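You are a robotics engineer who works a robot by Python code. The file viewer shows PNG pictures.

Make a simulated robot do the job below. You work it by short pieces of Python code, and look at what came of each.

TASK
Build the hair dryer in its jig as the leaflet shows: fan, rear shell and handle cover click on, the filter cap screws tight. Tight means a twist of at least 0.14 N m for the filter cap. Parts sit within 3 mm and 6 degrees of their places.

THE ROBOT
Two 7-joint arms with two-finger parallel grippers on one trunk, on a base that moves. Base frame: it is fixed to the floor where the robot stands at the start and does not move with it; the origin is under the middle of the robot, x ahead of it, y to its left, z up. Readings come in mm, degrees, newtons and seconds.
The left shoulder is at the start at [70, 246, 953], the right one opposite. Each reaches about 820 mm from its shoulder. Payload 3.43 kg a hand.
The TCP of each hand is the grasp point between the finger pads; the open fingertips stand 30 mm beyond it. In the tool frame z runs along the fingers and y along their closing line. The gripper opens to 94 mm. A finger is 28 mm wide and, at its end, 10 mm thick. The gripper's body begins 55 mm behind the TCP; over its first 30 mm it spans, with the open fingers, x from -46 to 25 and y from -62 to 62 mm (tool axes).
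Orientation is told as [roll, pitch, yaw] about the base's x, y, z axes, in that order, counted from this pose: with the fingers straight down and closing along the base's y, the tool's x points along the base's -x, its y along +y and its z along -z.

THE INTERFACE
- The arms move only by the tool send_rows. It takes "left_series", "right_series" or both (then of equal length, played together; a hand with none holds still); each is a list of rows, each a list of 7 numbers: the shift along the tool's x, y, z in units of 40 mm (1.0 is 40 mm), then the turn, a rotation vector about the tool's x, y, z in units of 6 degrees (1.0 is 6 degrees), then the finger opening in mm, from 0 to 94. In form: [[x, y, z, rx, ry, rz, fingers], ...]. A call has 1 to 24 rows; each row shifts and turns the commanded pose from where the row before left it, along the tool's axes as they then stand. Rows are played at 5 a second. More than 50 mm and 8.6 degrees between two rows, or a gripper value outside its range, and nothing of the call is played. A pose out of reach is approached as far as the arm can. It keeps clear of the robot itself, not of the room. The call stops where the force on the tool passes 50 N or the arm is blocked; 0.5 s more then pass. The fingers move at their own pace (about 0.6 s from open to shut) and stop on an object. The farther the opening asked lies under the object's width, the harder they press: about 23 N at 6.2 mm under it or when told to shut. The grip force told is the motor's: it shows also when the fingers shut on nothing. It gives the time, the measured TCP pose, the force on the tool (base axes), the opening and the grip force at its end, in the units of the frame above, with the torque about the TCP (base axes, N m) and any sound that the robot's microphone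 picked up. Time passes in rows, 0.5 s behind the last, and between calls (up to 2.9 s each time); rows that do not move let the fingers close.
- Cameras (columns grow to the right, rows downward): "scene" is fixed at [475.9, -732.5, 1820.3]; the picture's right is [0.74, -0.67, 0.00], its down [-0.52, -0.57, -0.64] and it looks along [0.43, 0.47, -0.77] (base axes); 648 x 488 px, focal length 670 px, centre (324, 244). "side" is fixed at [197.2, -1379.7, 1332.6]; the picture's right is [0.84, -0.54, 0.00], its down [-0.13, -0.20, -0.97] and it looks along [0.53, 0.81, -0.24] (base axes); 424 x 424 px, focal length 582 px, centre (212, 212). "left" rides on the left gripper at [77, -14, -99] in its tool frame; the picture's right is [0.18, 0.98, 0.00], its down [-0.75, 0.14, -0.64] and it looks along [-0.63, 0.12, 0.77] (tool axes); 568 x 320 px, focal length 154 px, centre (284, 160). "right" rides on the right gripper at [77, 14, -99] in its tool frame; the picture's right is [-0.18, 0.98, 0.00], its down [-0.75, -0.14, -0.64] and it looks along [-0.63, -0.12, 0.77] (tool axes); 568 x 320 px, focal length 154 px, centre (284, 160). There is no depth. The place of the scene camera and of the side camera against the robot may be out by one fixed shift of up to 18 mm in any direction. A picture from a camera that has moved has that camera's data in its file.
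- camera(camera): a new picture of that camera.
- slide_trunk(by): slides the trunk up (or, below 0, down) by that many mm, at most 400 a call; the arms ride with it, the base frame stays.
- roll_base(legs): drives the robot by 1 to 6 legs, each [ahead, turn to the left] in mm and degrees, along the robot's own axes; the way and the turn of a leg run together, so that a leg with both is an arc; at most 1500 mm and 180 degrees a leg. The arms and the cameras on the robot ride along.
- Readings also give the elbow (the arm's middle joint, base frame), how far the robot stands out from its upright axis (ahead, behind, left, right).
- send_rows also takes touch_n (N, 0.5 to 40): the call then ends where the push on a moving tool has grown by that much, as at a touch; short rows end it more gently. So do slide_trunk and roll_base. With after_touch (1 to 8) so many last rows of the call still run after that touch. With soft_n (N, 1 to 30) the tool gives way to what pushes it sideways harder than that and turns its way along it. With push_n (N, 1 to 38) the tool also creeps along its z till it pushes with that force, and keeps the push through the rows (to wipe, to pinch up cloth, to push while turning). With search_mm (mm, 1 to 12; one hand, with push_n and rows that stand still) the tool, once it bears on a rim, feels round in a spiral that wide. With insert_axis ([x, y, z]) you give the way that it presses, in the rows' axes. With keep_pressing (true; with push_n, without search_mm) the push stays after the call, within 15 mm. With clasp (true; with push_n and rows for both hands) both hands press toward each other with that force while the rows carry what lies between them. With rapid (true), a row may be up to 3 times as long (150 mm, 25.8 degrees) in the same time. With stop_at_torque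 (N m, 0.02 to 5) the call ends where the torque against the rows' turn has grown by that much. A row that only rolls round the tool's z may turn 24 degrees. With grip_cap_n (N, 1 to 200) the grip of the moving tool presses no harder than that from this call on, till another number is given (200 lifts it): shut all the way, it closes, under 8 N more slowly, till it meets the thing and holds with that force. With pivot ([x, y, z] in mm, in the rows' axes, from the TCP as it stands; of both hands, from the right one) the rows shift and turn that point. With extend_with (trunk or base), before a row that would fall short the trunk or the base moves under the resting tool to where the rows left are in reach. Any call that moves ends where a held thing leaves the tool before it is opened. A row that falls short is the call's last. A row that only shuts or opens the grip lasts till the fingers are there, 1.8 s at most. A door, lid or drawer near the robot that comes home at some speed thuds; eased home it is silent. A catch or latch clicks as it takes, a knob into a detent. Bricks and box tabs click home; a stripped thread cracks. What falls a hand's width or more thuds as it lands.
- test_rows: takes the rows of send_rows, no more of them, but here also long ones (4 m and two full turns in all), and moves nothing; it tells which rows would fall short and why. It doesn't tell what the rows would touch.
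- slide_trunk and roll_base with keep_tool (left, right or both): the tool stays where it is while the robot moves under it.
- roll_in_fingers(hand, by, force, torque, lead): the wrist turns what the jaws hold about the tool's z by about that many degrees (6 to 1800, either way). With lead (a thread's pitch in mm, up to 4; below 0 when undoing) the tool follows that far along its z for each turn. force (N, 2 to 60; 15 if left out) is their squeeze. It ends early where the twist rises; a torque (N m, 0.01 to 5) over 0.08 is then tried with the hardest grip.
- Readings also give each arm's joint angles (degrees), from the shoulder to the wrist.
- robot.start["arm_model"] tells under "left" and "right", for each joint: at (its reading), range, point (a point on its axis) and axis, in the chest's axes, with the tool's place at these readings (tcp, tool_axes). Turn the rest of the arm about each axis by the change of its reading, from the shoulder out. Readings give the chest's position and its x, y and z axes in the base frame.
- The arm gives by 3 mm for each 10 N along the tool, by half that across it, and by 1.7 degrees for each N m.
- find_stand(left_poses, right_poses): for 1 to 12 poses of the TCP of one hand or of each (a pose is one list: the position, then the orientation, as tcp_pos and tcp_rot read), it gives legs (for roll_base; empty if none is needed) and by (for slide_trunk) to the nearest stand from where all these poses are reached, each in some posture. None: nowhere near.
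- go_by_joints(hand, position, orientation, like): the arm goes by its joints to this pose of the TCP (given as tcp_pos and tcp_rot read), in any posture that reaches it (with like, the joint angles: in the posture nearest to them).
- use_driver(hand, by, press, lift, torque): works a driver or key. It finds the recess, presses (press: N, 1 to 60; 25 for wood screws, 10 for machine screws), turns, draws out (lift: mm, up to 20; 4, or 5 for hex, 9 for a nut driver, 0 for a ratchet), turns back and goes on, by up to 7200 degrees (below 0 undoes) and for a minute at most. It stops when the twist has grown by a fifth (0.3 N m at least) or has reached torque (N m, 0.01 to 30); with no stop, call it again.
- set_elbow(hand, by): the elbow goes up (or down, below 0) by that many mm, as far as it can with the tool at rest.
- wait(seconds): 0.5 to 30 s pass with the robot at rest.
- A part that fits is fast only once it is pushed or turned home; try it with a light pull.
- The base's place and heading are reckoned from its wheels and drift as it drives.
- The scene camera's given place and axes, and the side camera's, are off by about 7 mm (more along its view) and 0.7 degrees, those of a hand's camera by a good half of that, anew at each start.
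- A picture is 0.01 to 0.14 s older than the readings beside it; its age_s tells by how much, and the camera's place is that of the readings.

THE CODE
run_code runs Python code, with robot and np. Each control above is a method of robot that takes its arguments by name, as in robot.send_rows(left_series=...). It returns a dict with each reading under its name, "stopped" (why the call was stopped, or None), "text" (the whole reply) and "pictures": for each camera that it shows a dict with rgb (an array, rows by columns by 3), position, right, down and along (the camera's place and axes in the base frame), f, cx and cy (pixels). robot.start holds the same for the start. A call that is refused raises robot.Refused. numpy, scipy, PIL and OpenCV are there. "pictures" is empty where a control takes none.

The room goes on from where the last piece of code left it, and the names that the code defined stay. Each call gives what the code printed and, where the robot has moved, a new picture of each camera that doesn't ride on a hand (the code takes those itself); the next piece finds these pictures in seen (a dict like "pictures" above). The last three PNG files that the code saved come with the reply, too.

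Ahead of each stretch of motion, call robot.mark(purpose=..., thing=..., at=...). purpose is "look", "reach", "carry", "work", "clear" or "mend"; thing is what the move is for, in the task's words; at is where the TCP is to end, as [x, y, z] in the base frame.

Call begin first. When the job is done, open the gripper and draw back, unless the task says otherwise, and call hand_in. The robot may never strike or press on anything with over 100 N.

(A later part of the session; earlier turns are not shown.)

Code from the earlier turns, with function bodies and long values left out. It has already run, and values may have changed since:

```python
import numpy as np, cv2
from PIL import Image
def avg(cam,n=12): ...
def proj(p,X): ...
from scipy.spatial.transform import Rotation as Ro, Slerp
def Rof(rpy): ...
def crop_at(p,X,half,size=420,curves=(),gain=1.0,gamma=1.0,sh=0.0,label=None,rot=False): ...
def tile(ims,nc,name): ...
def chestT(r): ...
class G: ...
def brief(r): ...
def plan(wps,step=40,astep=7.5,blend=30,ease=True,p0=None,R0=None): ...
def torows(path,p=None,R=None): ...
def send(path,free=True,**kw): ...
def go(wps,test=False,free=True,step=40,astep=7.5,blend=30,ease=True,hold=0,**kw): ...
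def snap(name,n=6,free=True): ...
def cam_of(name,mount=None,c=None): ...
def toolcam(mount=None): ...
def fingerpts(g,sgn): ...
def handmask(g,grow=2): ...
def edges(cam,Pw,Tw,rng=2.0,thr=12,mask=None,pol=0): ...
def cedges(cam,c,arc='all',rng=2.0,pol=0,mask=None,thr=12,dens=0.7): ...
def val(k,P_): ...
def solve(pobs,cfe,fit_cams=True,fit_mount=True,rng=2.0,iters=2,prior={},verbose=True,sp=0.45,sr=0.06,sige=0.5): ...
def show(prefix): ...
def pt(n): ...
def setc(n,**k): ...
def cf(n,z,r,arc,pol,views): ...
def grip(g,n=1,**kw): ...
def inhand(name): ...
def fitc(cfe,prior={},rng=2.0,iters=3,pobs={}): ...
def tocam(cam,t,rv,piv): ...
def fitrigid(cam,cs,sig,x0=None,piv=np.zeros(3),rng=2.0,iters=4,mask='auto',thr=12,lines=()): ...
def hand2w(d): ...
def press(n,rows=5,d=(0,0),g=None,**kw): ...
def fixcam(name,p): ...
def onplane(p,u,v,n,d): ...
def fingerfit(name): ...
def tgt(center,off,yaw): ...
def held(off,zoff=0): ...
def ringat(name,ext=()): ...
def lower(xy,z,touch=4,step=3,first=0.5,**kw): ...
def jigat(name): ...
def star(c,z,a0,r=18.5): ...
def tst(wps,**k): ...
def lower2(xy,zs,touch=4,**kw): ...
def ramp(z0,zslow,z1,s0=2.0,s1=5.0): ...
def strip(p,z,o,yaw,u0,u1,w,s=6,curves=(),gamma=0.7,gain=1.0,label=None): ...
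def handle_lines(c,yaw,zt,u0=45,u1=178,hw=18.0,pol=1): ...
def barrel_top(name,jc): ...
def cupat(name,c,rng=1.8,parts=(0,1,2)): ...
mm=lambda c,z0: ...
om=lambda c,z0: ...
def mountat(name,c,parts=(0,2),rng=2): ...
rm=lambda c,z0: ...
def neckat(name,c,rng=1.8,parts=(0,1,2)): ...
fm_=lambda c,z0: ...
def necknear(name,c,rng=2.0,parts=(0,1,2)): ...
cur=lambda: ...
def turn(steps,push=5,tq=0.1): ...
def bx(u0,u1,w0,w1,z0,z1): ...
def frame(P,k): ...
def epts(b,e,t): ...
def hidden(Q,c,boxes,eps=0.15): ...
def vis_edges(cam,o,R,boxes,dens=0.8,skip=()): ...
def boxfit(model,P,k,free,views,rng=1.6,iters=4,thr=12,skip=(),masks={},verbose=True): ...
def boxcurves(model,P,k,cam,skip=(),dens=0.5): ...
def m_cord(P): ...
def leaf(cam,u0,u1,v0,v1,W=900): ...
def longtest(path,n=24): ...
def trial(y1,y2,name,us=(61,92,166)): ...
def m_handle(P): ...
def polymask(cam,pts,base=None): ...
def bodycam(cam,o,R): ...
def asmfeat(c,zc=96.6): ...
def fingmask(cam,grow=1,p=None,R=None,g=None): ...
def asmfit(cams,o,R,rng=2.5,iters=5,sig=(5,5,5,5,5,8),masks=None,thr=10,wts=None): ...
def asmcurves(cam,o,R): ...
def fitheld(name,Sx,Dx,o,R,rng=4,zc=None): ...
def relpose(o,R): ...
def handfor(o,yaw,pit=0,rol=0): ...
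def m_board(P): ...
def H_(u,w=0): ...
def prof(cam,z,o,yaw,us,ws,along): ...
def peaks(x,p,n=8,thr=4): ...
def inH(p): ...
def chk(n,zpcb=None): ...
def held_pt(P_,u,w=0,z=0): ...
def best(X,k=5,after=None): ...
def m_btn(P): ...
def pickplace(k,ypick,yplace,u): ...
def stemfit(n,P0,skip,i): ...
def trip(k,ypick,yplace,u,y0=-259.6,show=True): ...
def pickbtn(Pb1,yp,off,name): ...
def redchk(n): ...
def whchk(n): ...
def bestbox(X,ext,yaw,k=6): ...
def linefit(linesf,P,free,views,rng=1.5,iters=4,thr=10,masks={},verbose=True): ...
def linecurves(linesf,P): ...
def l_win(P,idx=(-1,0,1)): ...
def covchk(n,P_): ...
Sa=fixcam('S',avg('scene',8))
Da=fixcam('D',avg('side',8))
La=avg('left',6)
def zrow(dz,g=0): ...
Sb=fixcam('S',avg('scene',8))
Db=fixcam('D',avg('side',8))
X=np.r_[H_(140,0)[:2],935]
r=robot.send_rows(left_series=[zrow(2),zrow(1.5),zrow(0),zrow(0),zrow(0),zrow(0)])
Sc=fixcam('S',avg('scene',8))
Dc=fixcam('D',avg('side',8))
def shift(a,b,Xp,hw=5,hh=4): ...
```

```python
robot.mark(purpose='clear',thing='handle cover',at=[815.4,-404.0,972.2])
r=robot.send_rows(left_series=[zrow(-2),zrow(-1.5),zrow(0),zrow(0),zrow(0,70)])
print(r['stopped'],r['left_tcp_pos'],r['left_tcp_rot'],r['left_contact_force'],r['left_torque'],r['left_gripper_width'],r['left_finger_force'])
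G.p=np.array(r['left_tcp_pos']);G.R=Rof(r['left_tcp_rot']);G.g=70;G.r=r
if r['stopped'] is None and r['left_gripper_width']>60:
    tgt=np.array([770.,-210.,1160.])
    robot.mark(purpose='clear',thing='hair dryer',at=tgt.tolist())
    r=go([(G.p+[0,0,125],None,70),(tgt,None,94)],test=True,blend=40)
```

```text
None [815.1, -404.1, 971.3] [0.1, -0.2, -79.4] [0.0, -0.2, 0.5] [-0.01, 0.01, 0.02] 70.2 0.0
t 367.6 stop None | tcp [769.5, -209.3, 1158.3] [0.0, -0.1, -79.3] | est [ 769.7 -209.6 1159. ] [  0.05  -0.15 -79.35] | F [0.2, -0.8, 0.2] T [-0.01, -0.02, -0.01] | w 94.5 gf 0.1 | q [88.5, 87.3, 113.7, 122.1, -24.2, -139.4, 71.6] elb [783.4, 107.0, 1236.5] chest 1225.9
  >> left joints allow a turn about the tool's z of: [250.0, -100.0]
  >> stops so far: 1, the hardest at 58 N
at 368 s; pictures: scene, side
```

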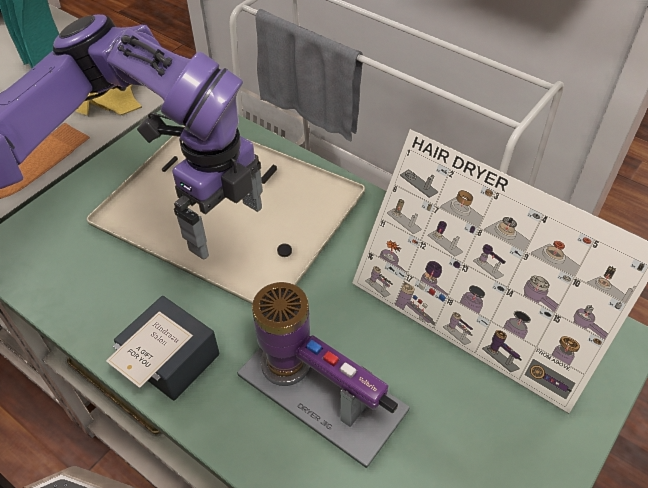

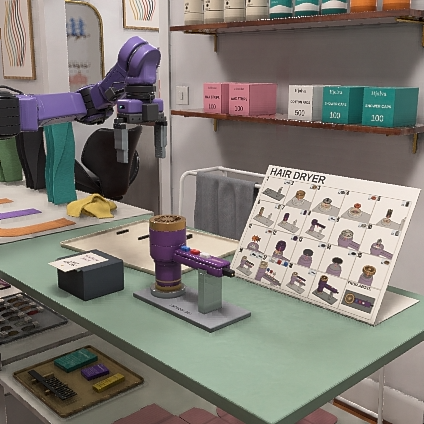

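```python
Se=fixcam('S',avg('scene',10)); De=fixcam('D',avg('side',10))
st=robot.start['pictures']['scene']['rgb']
def cr(a,x0,y0,x1,y1,s): return cv2.resize(np.clip(np.asarray(a,np.float32)[y0:y1,x0:x1],0,255).astype(np.uint8),None,fx=s,fy=s,interpolation=cv2.INTER_CUBIC)
tile([cr(st,80,110,380,320,3),cr(Se['rgb'],80,110,380,320,3)],1,'a.png')
X=np.r_[H_(70,0)[:2],920]
tile([crop_at(De,X,135,700,sh=0.6,gamma=0.8),crop_at(Se,X,135,700,sh=0.6,gamma=0.8)],2,'b.png')
Le=avg('left',6)
Image.fromarray(np.clip(np.asarray(Le['rgb']),0,255).astype(np.uint8)).resize((1420,800),Image.LANCZOS).save('c.png')
o,R=asmfit([Se,De],(794.5,-282.6,906.1),Ro.from_euler('z',-79.8,degrees=True).as_matrix())
```

```text
o [ 793.83 -282.88  905.45] ypr [-79.74  -0.46  -0.41] sd [0.13 0.18 0.22 0.14 0.21 0.15] n 337 mad 0.29
at 368 s; pictures: a.png, b.png, c.png
```

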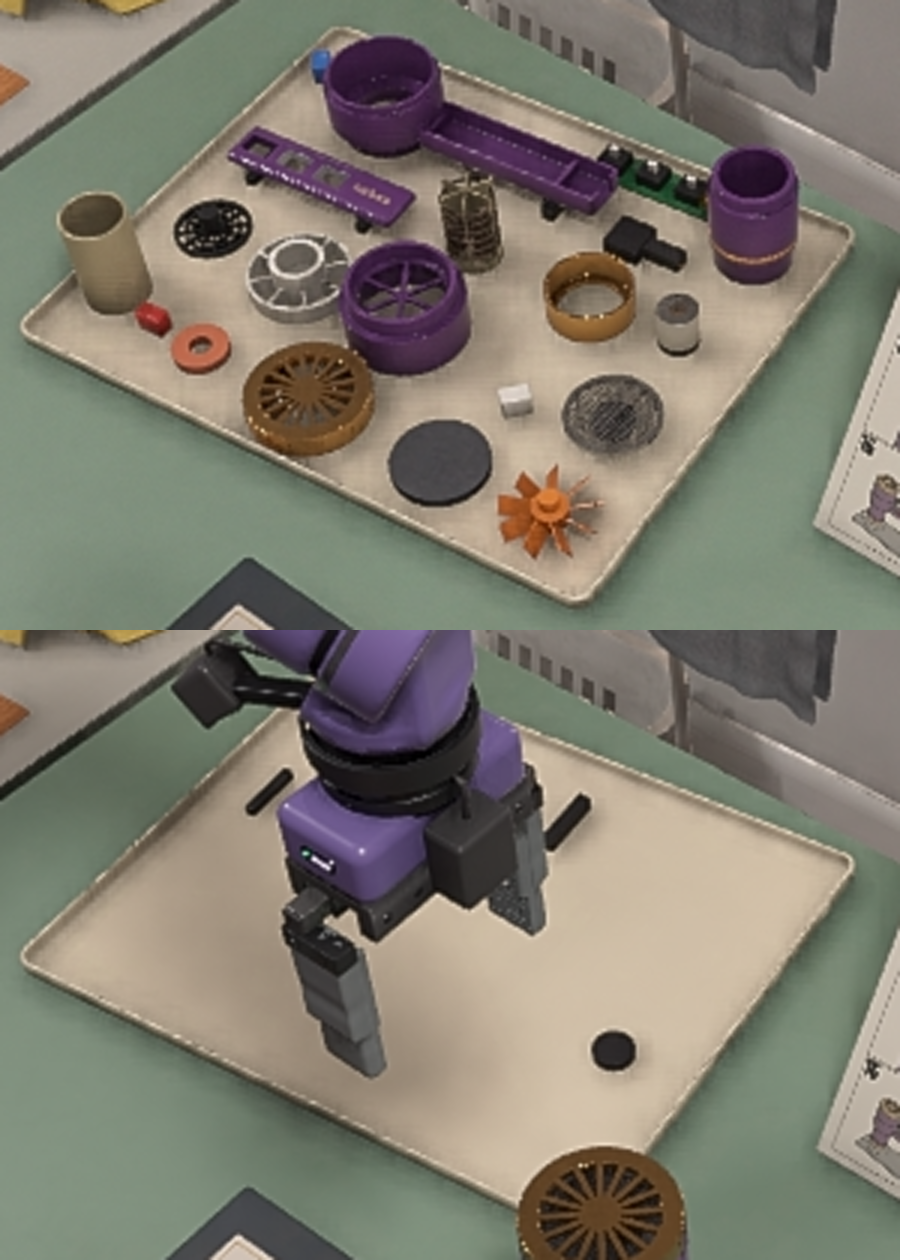

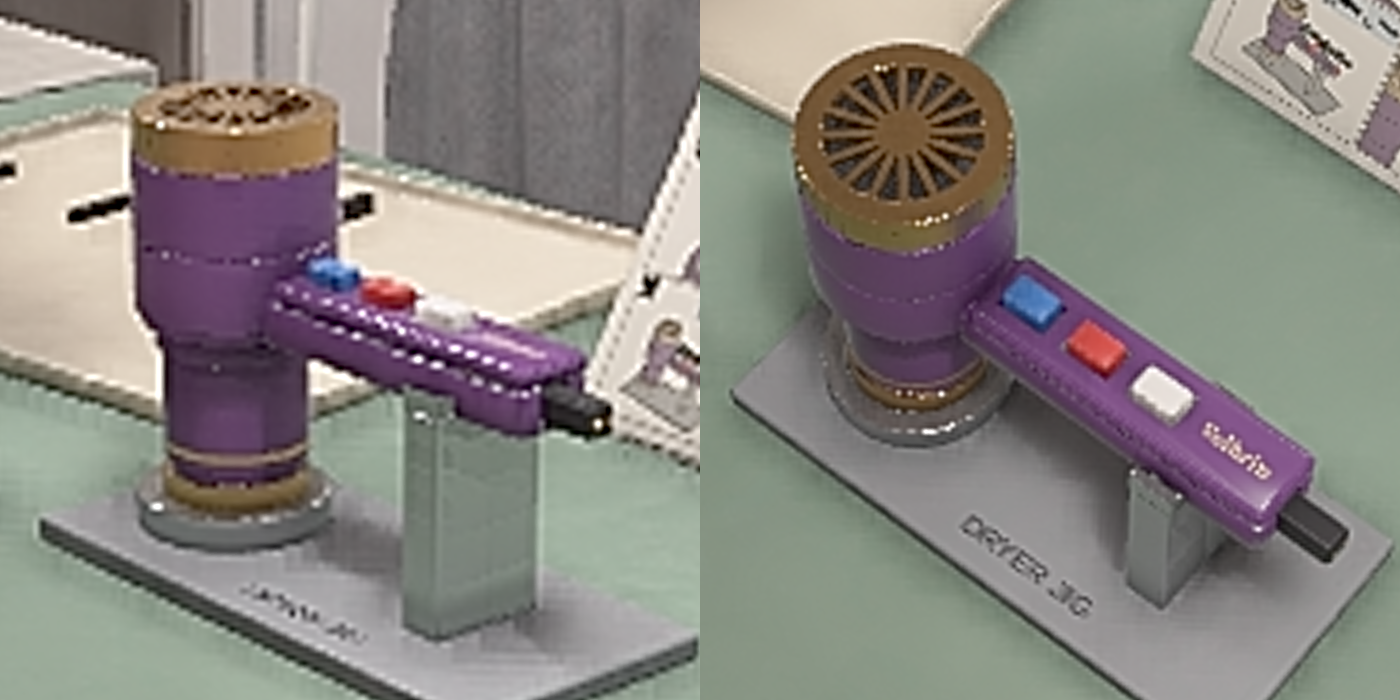

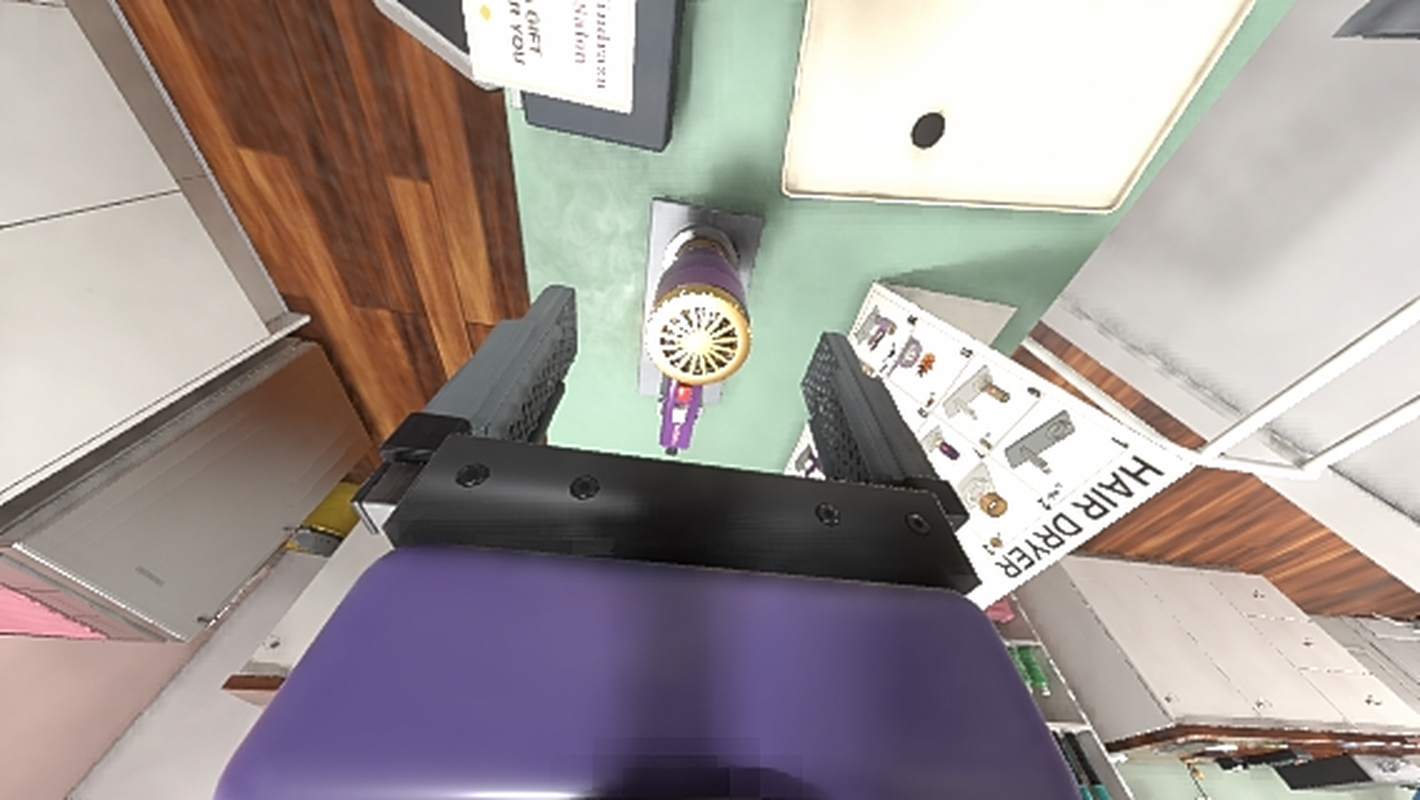

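```python
a=cr(Se['rgb'],430,290,610,410,7)
Image.fromarray(a).save('a.png')
A=np.asarray(st,np.float32);B=np.asarray(Se['rgb'],np.float32)
Image.fromarray(np.hstack([A,B]).clip(0,255).astype(np.uint8)).save('b.png')
```

```text
at 368 s; pictures: a.png, b.png
```

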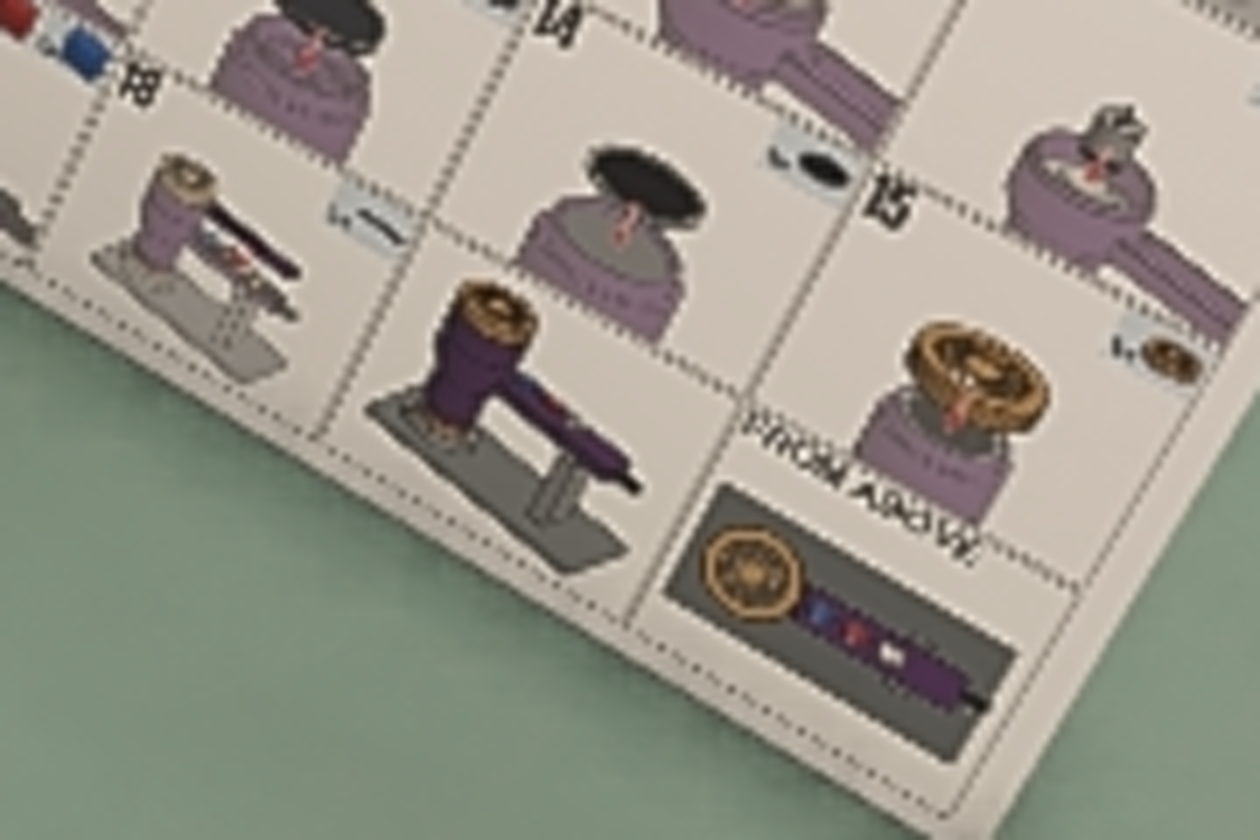

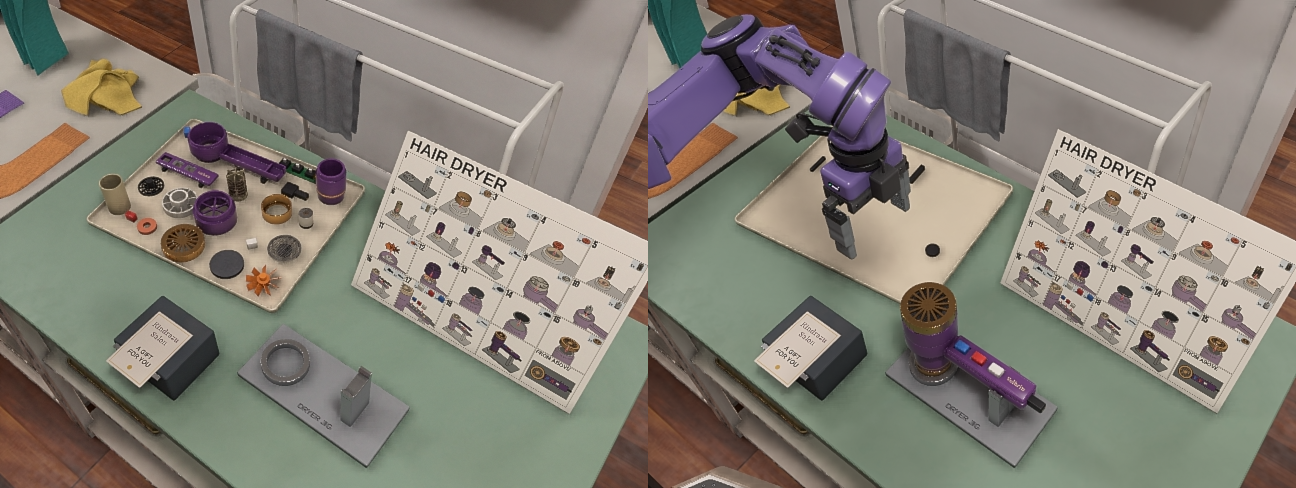

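Request:
hand_in()

```text
Handed in.
```

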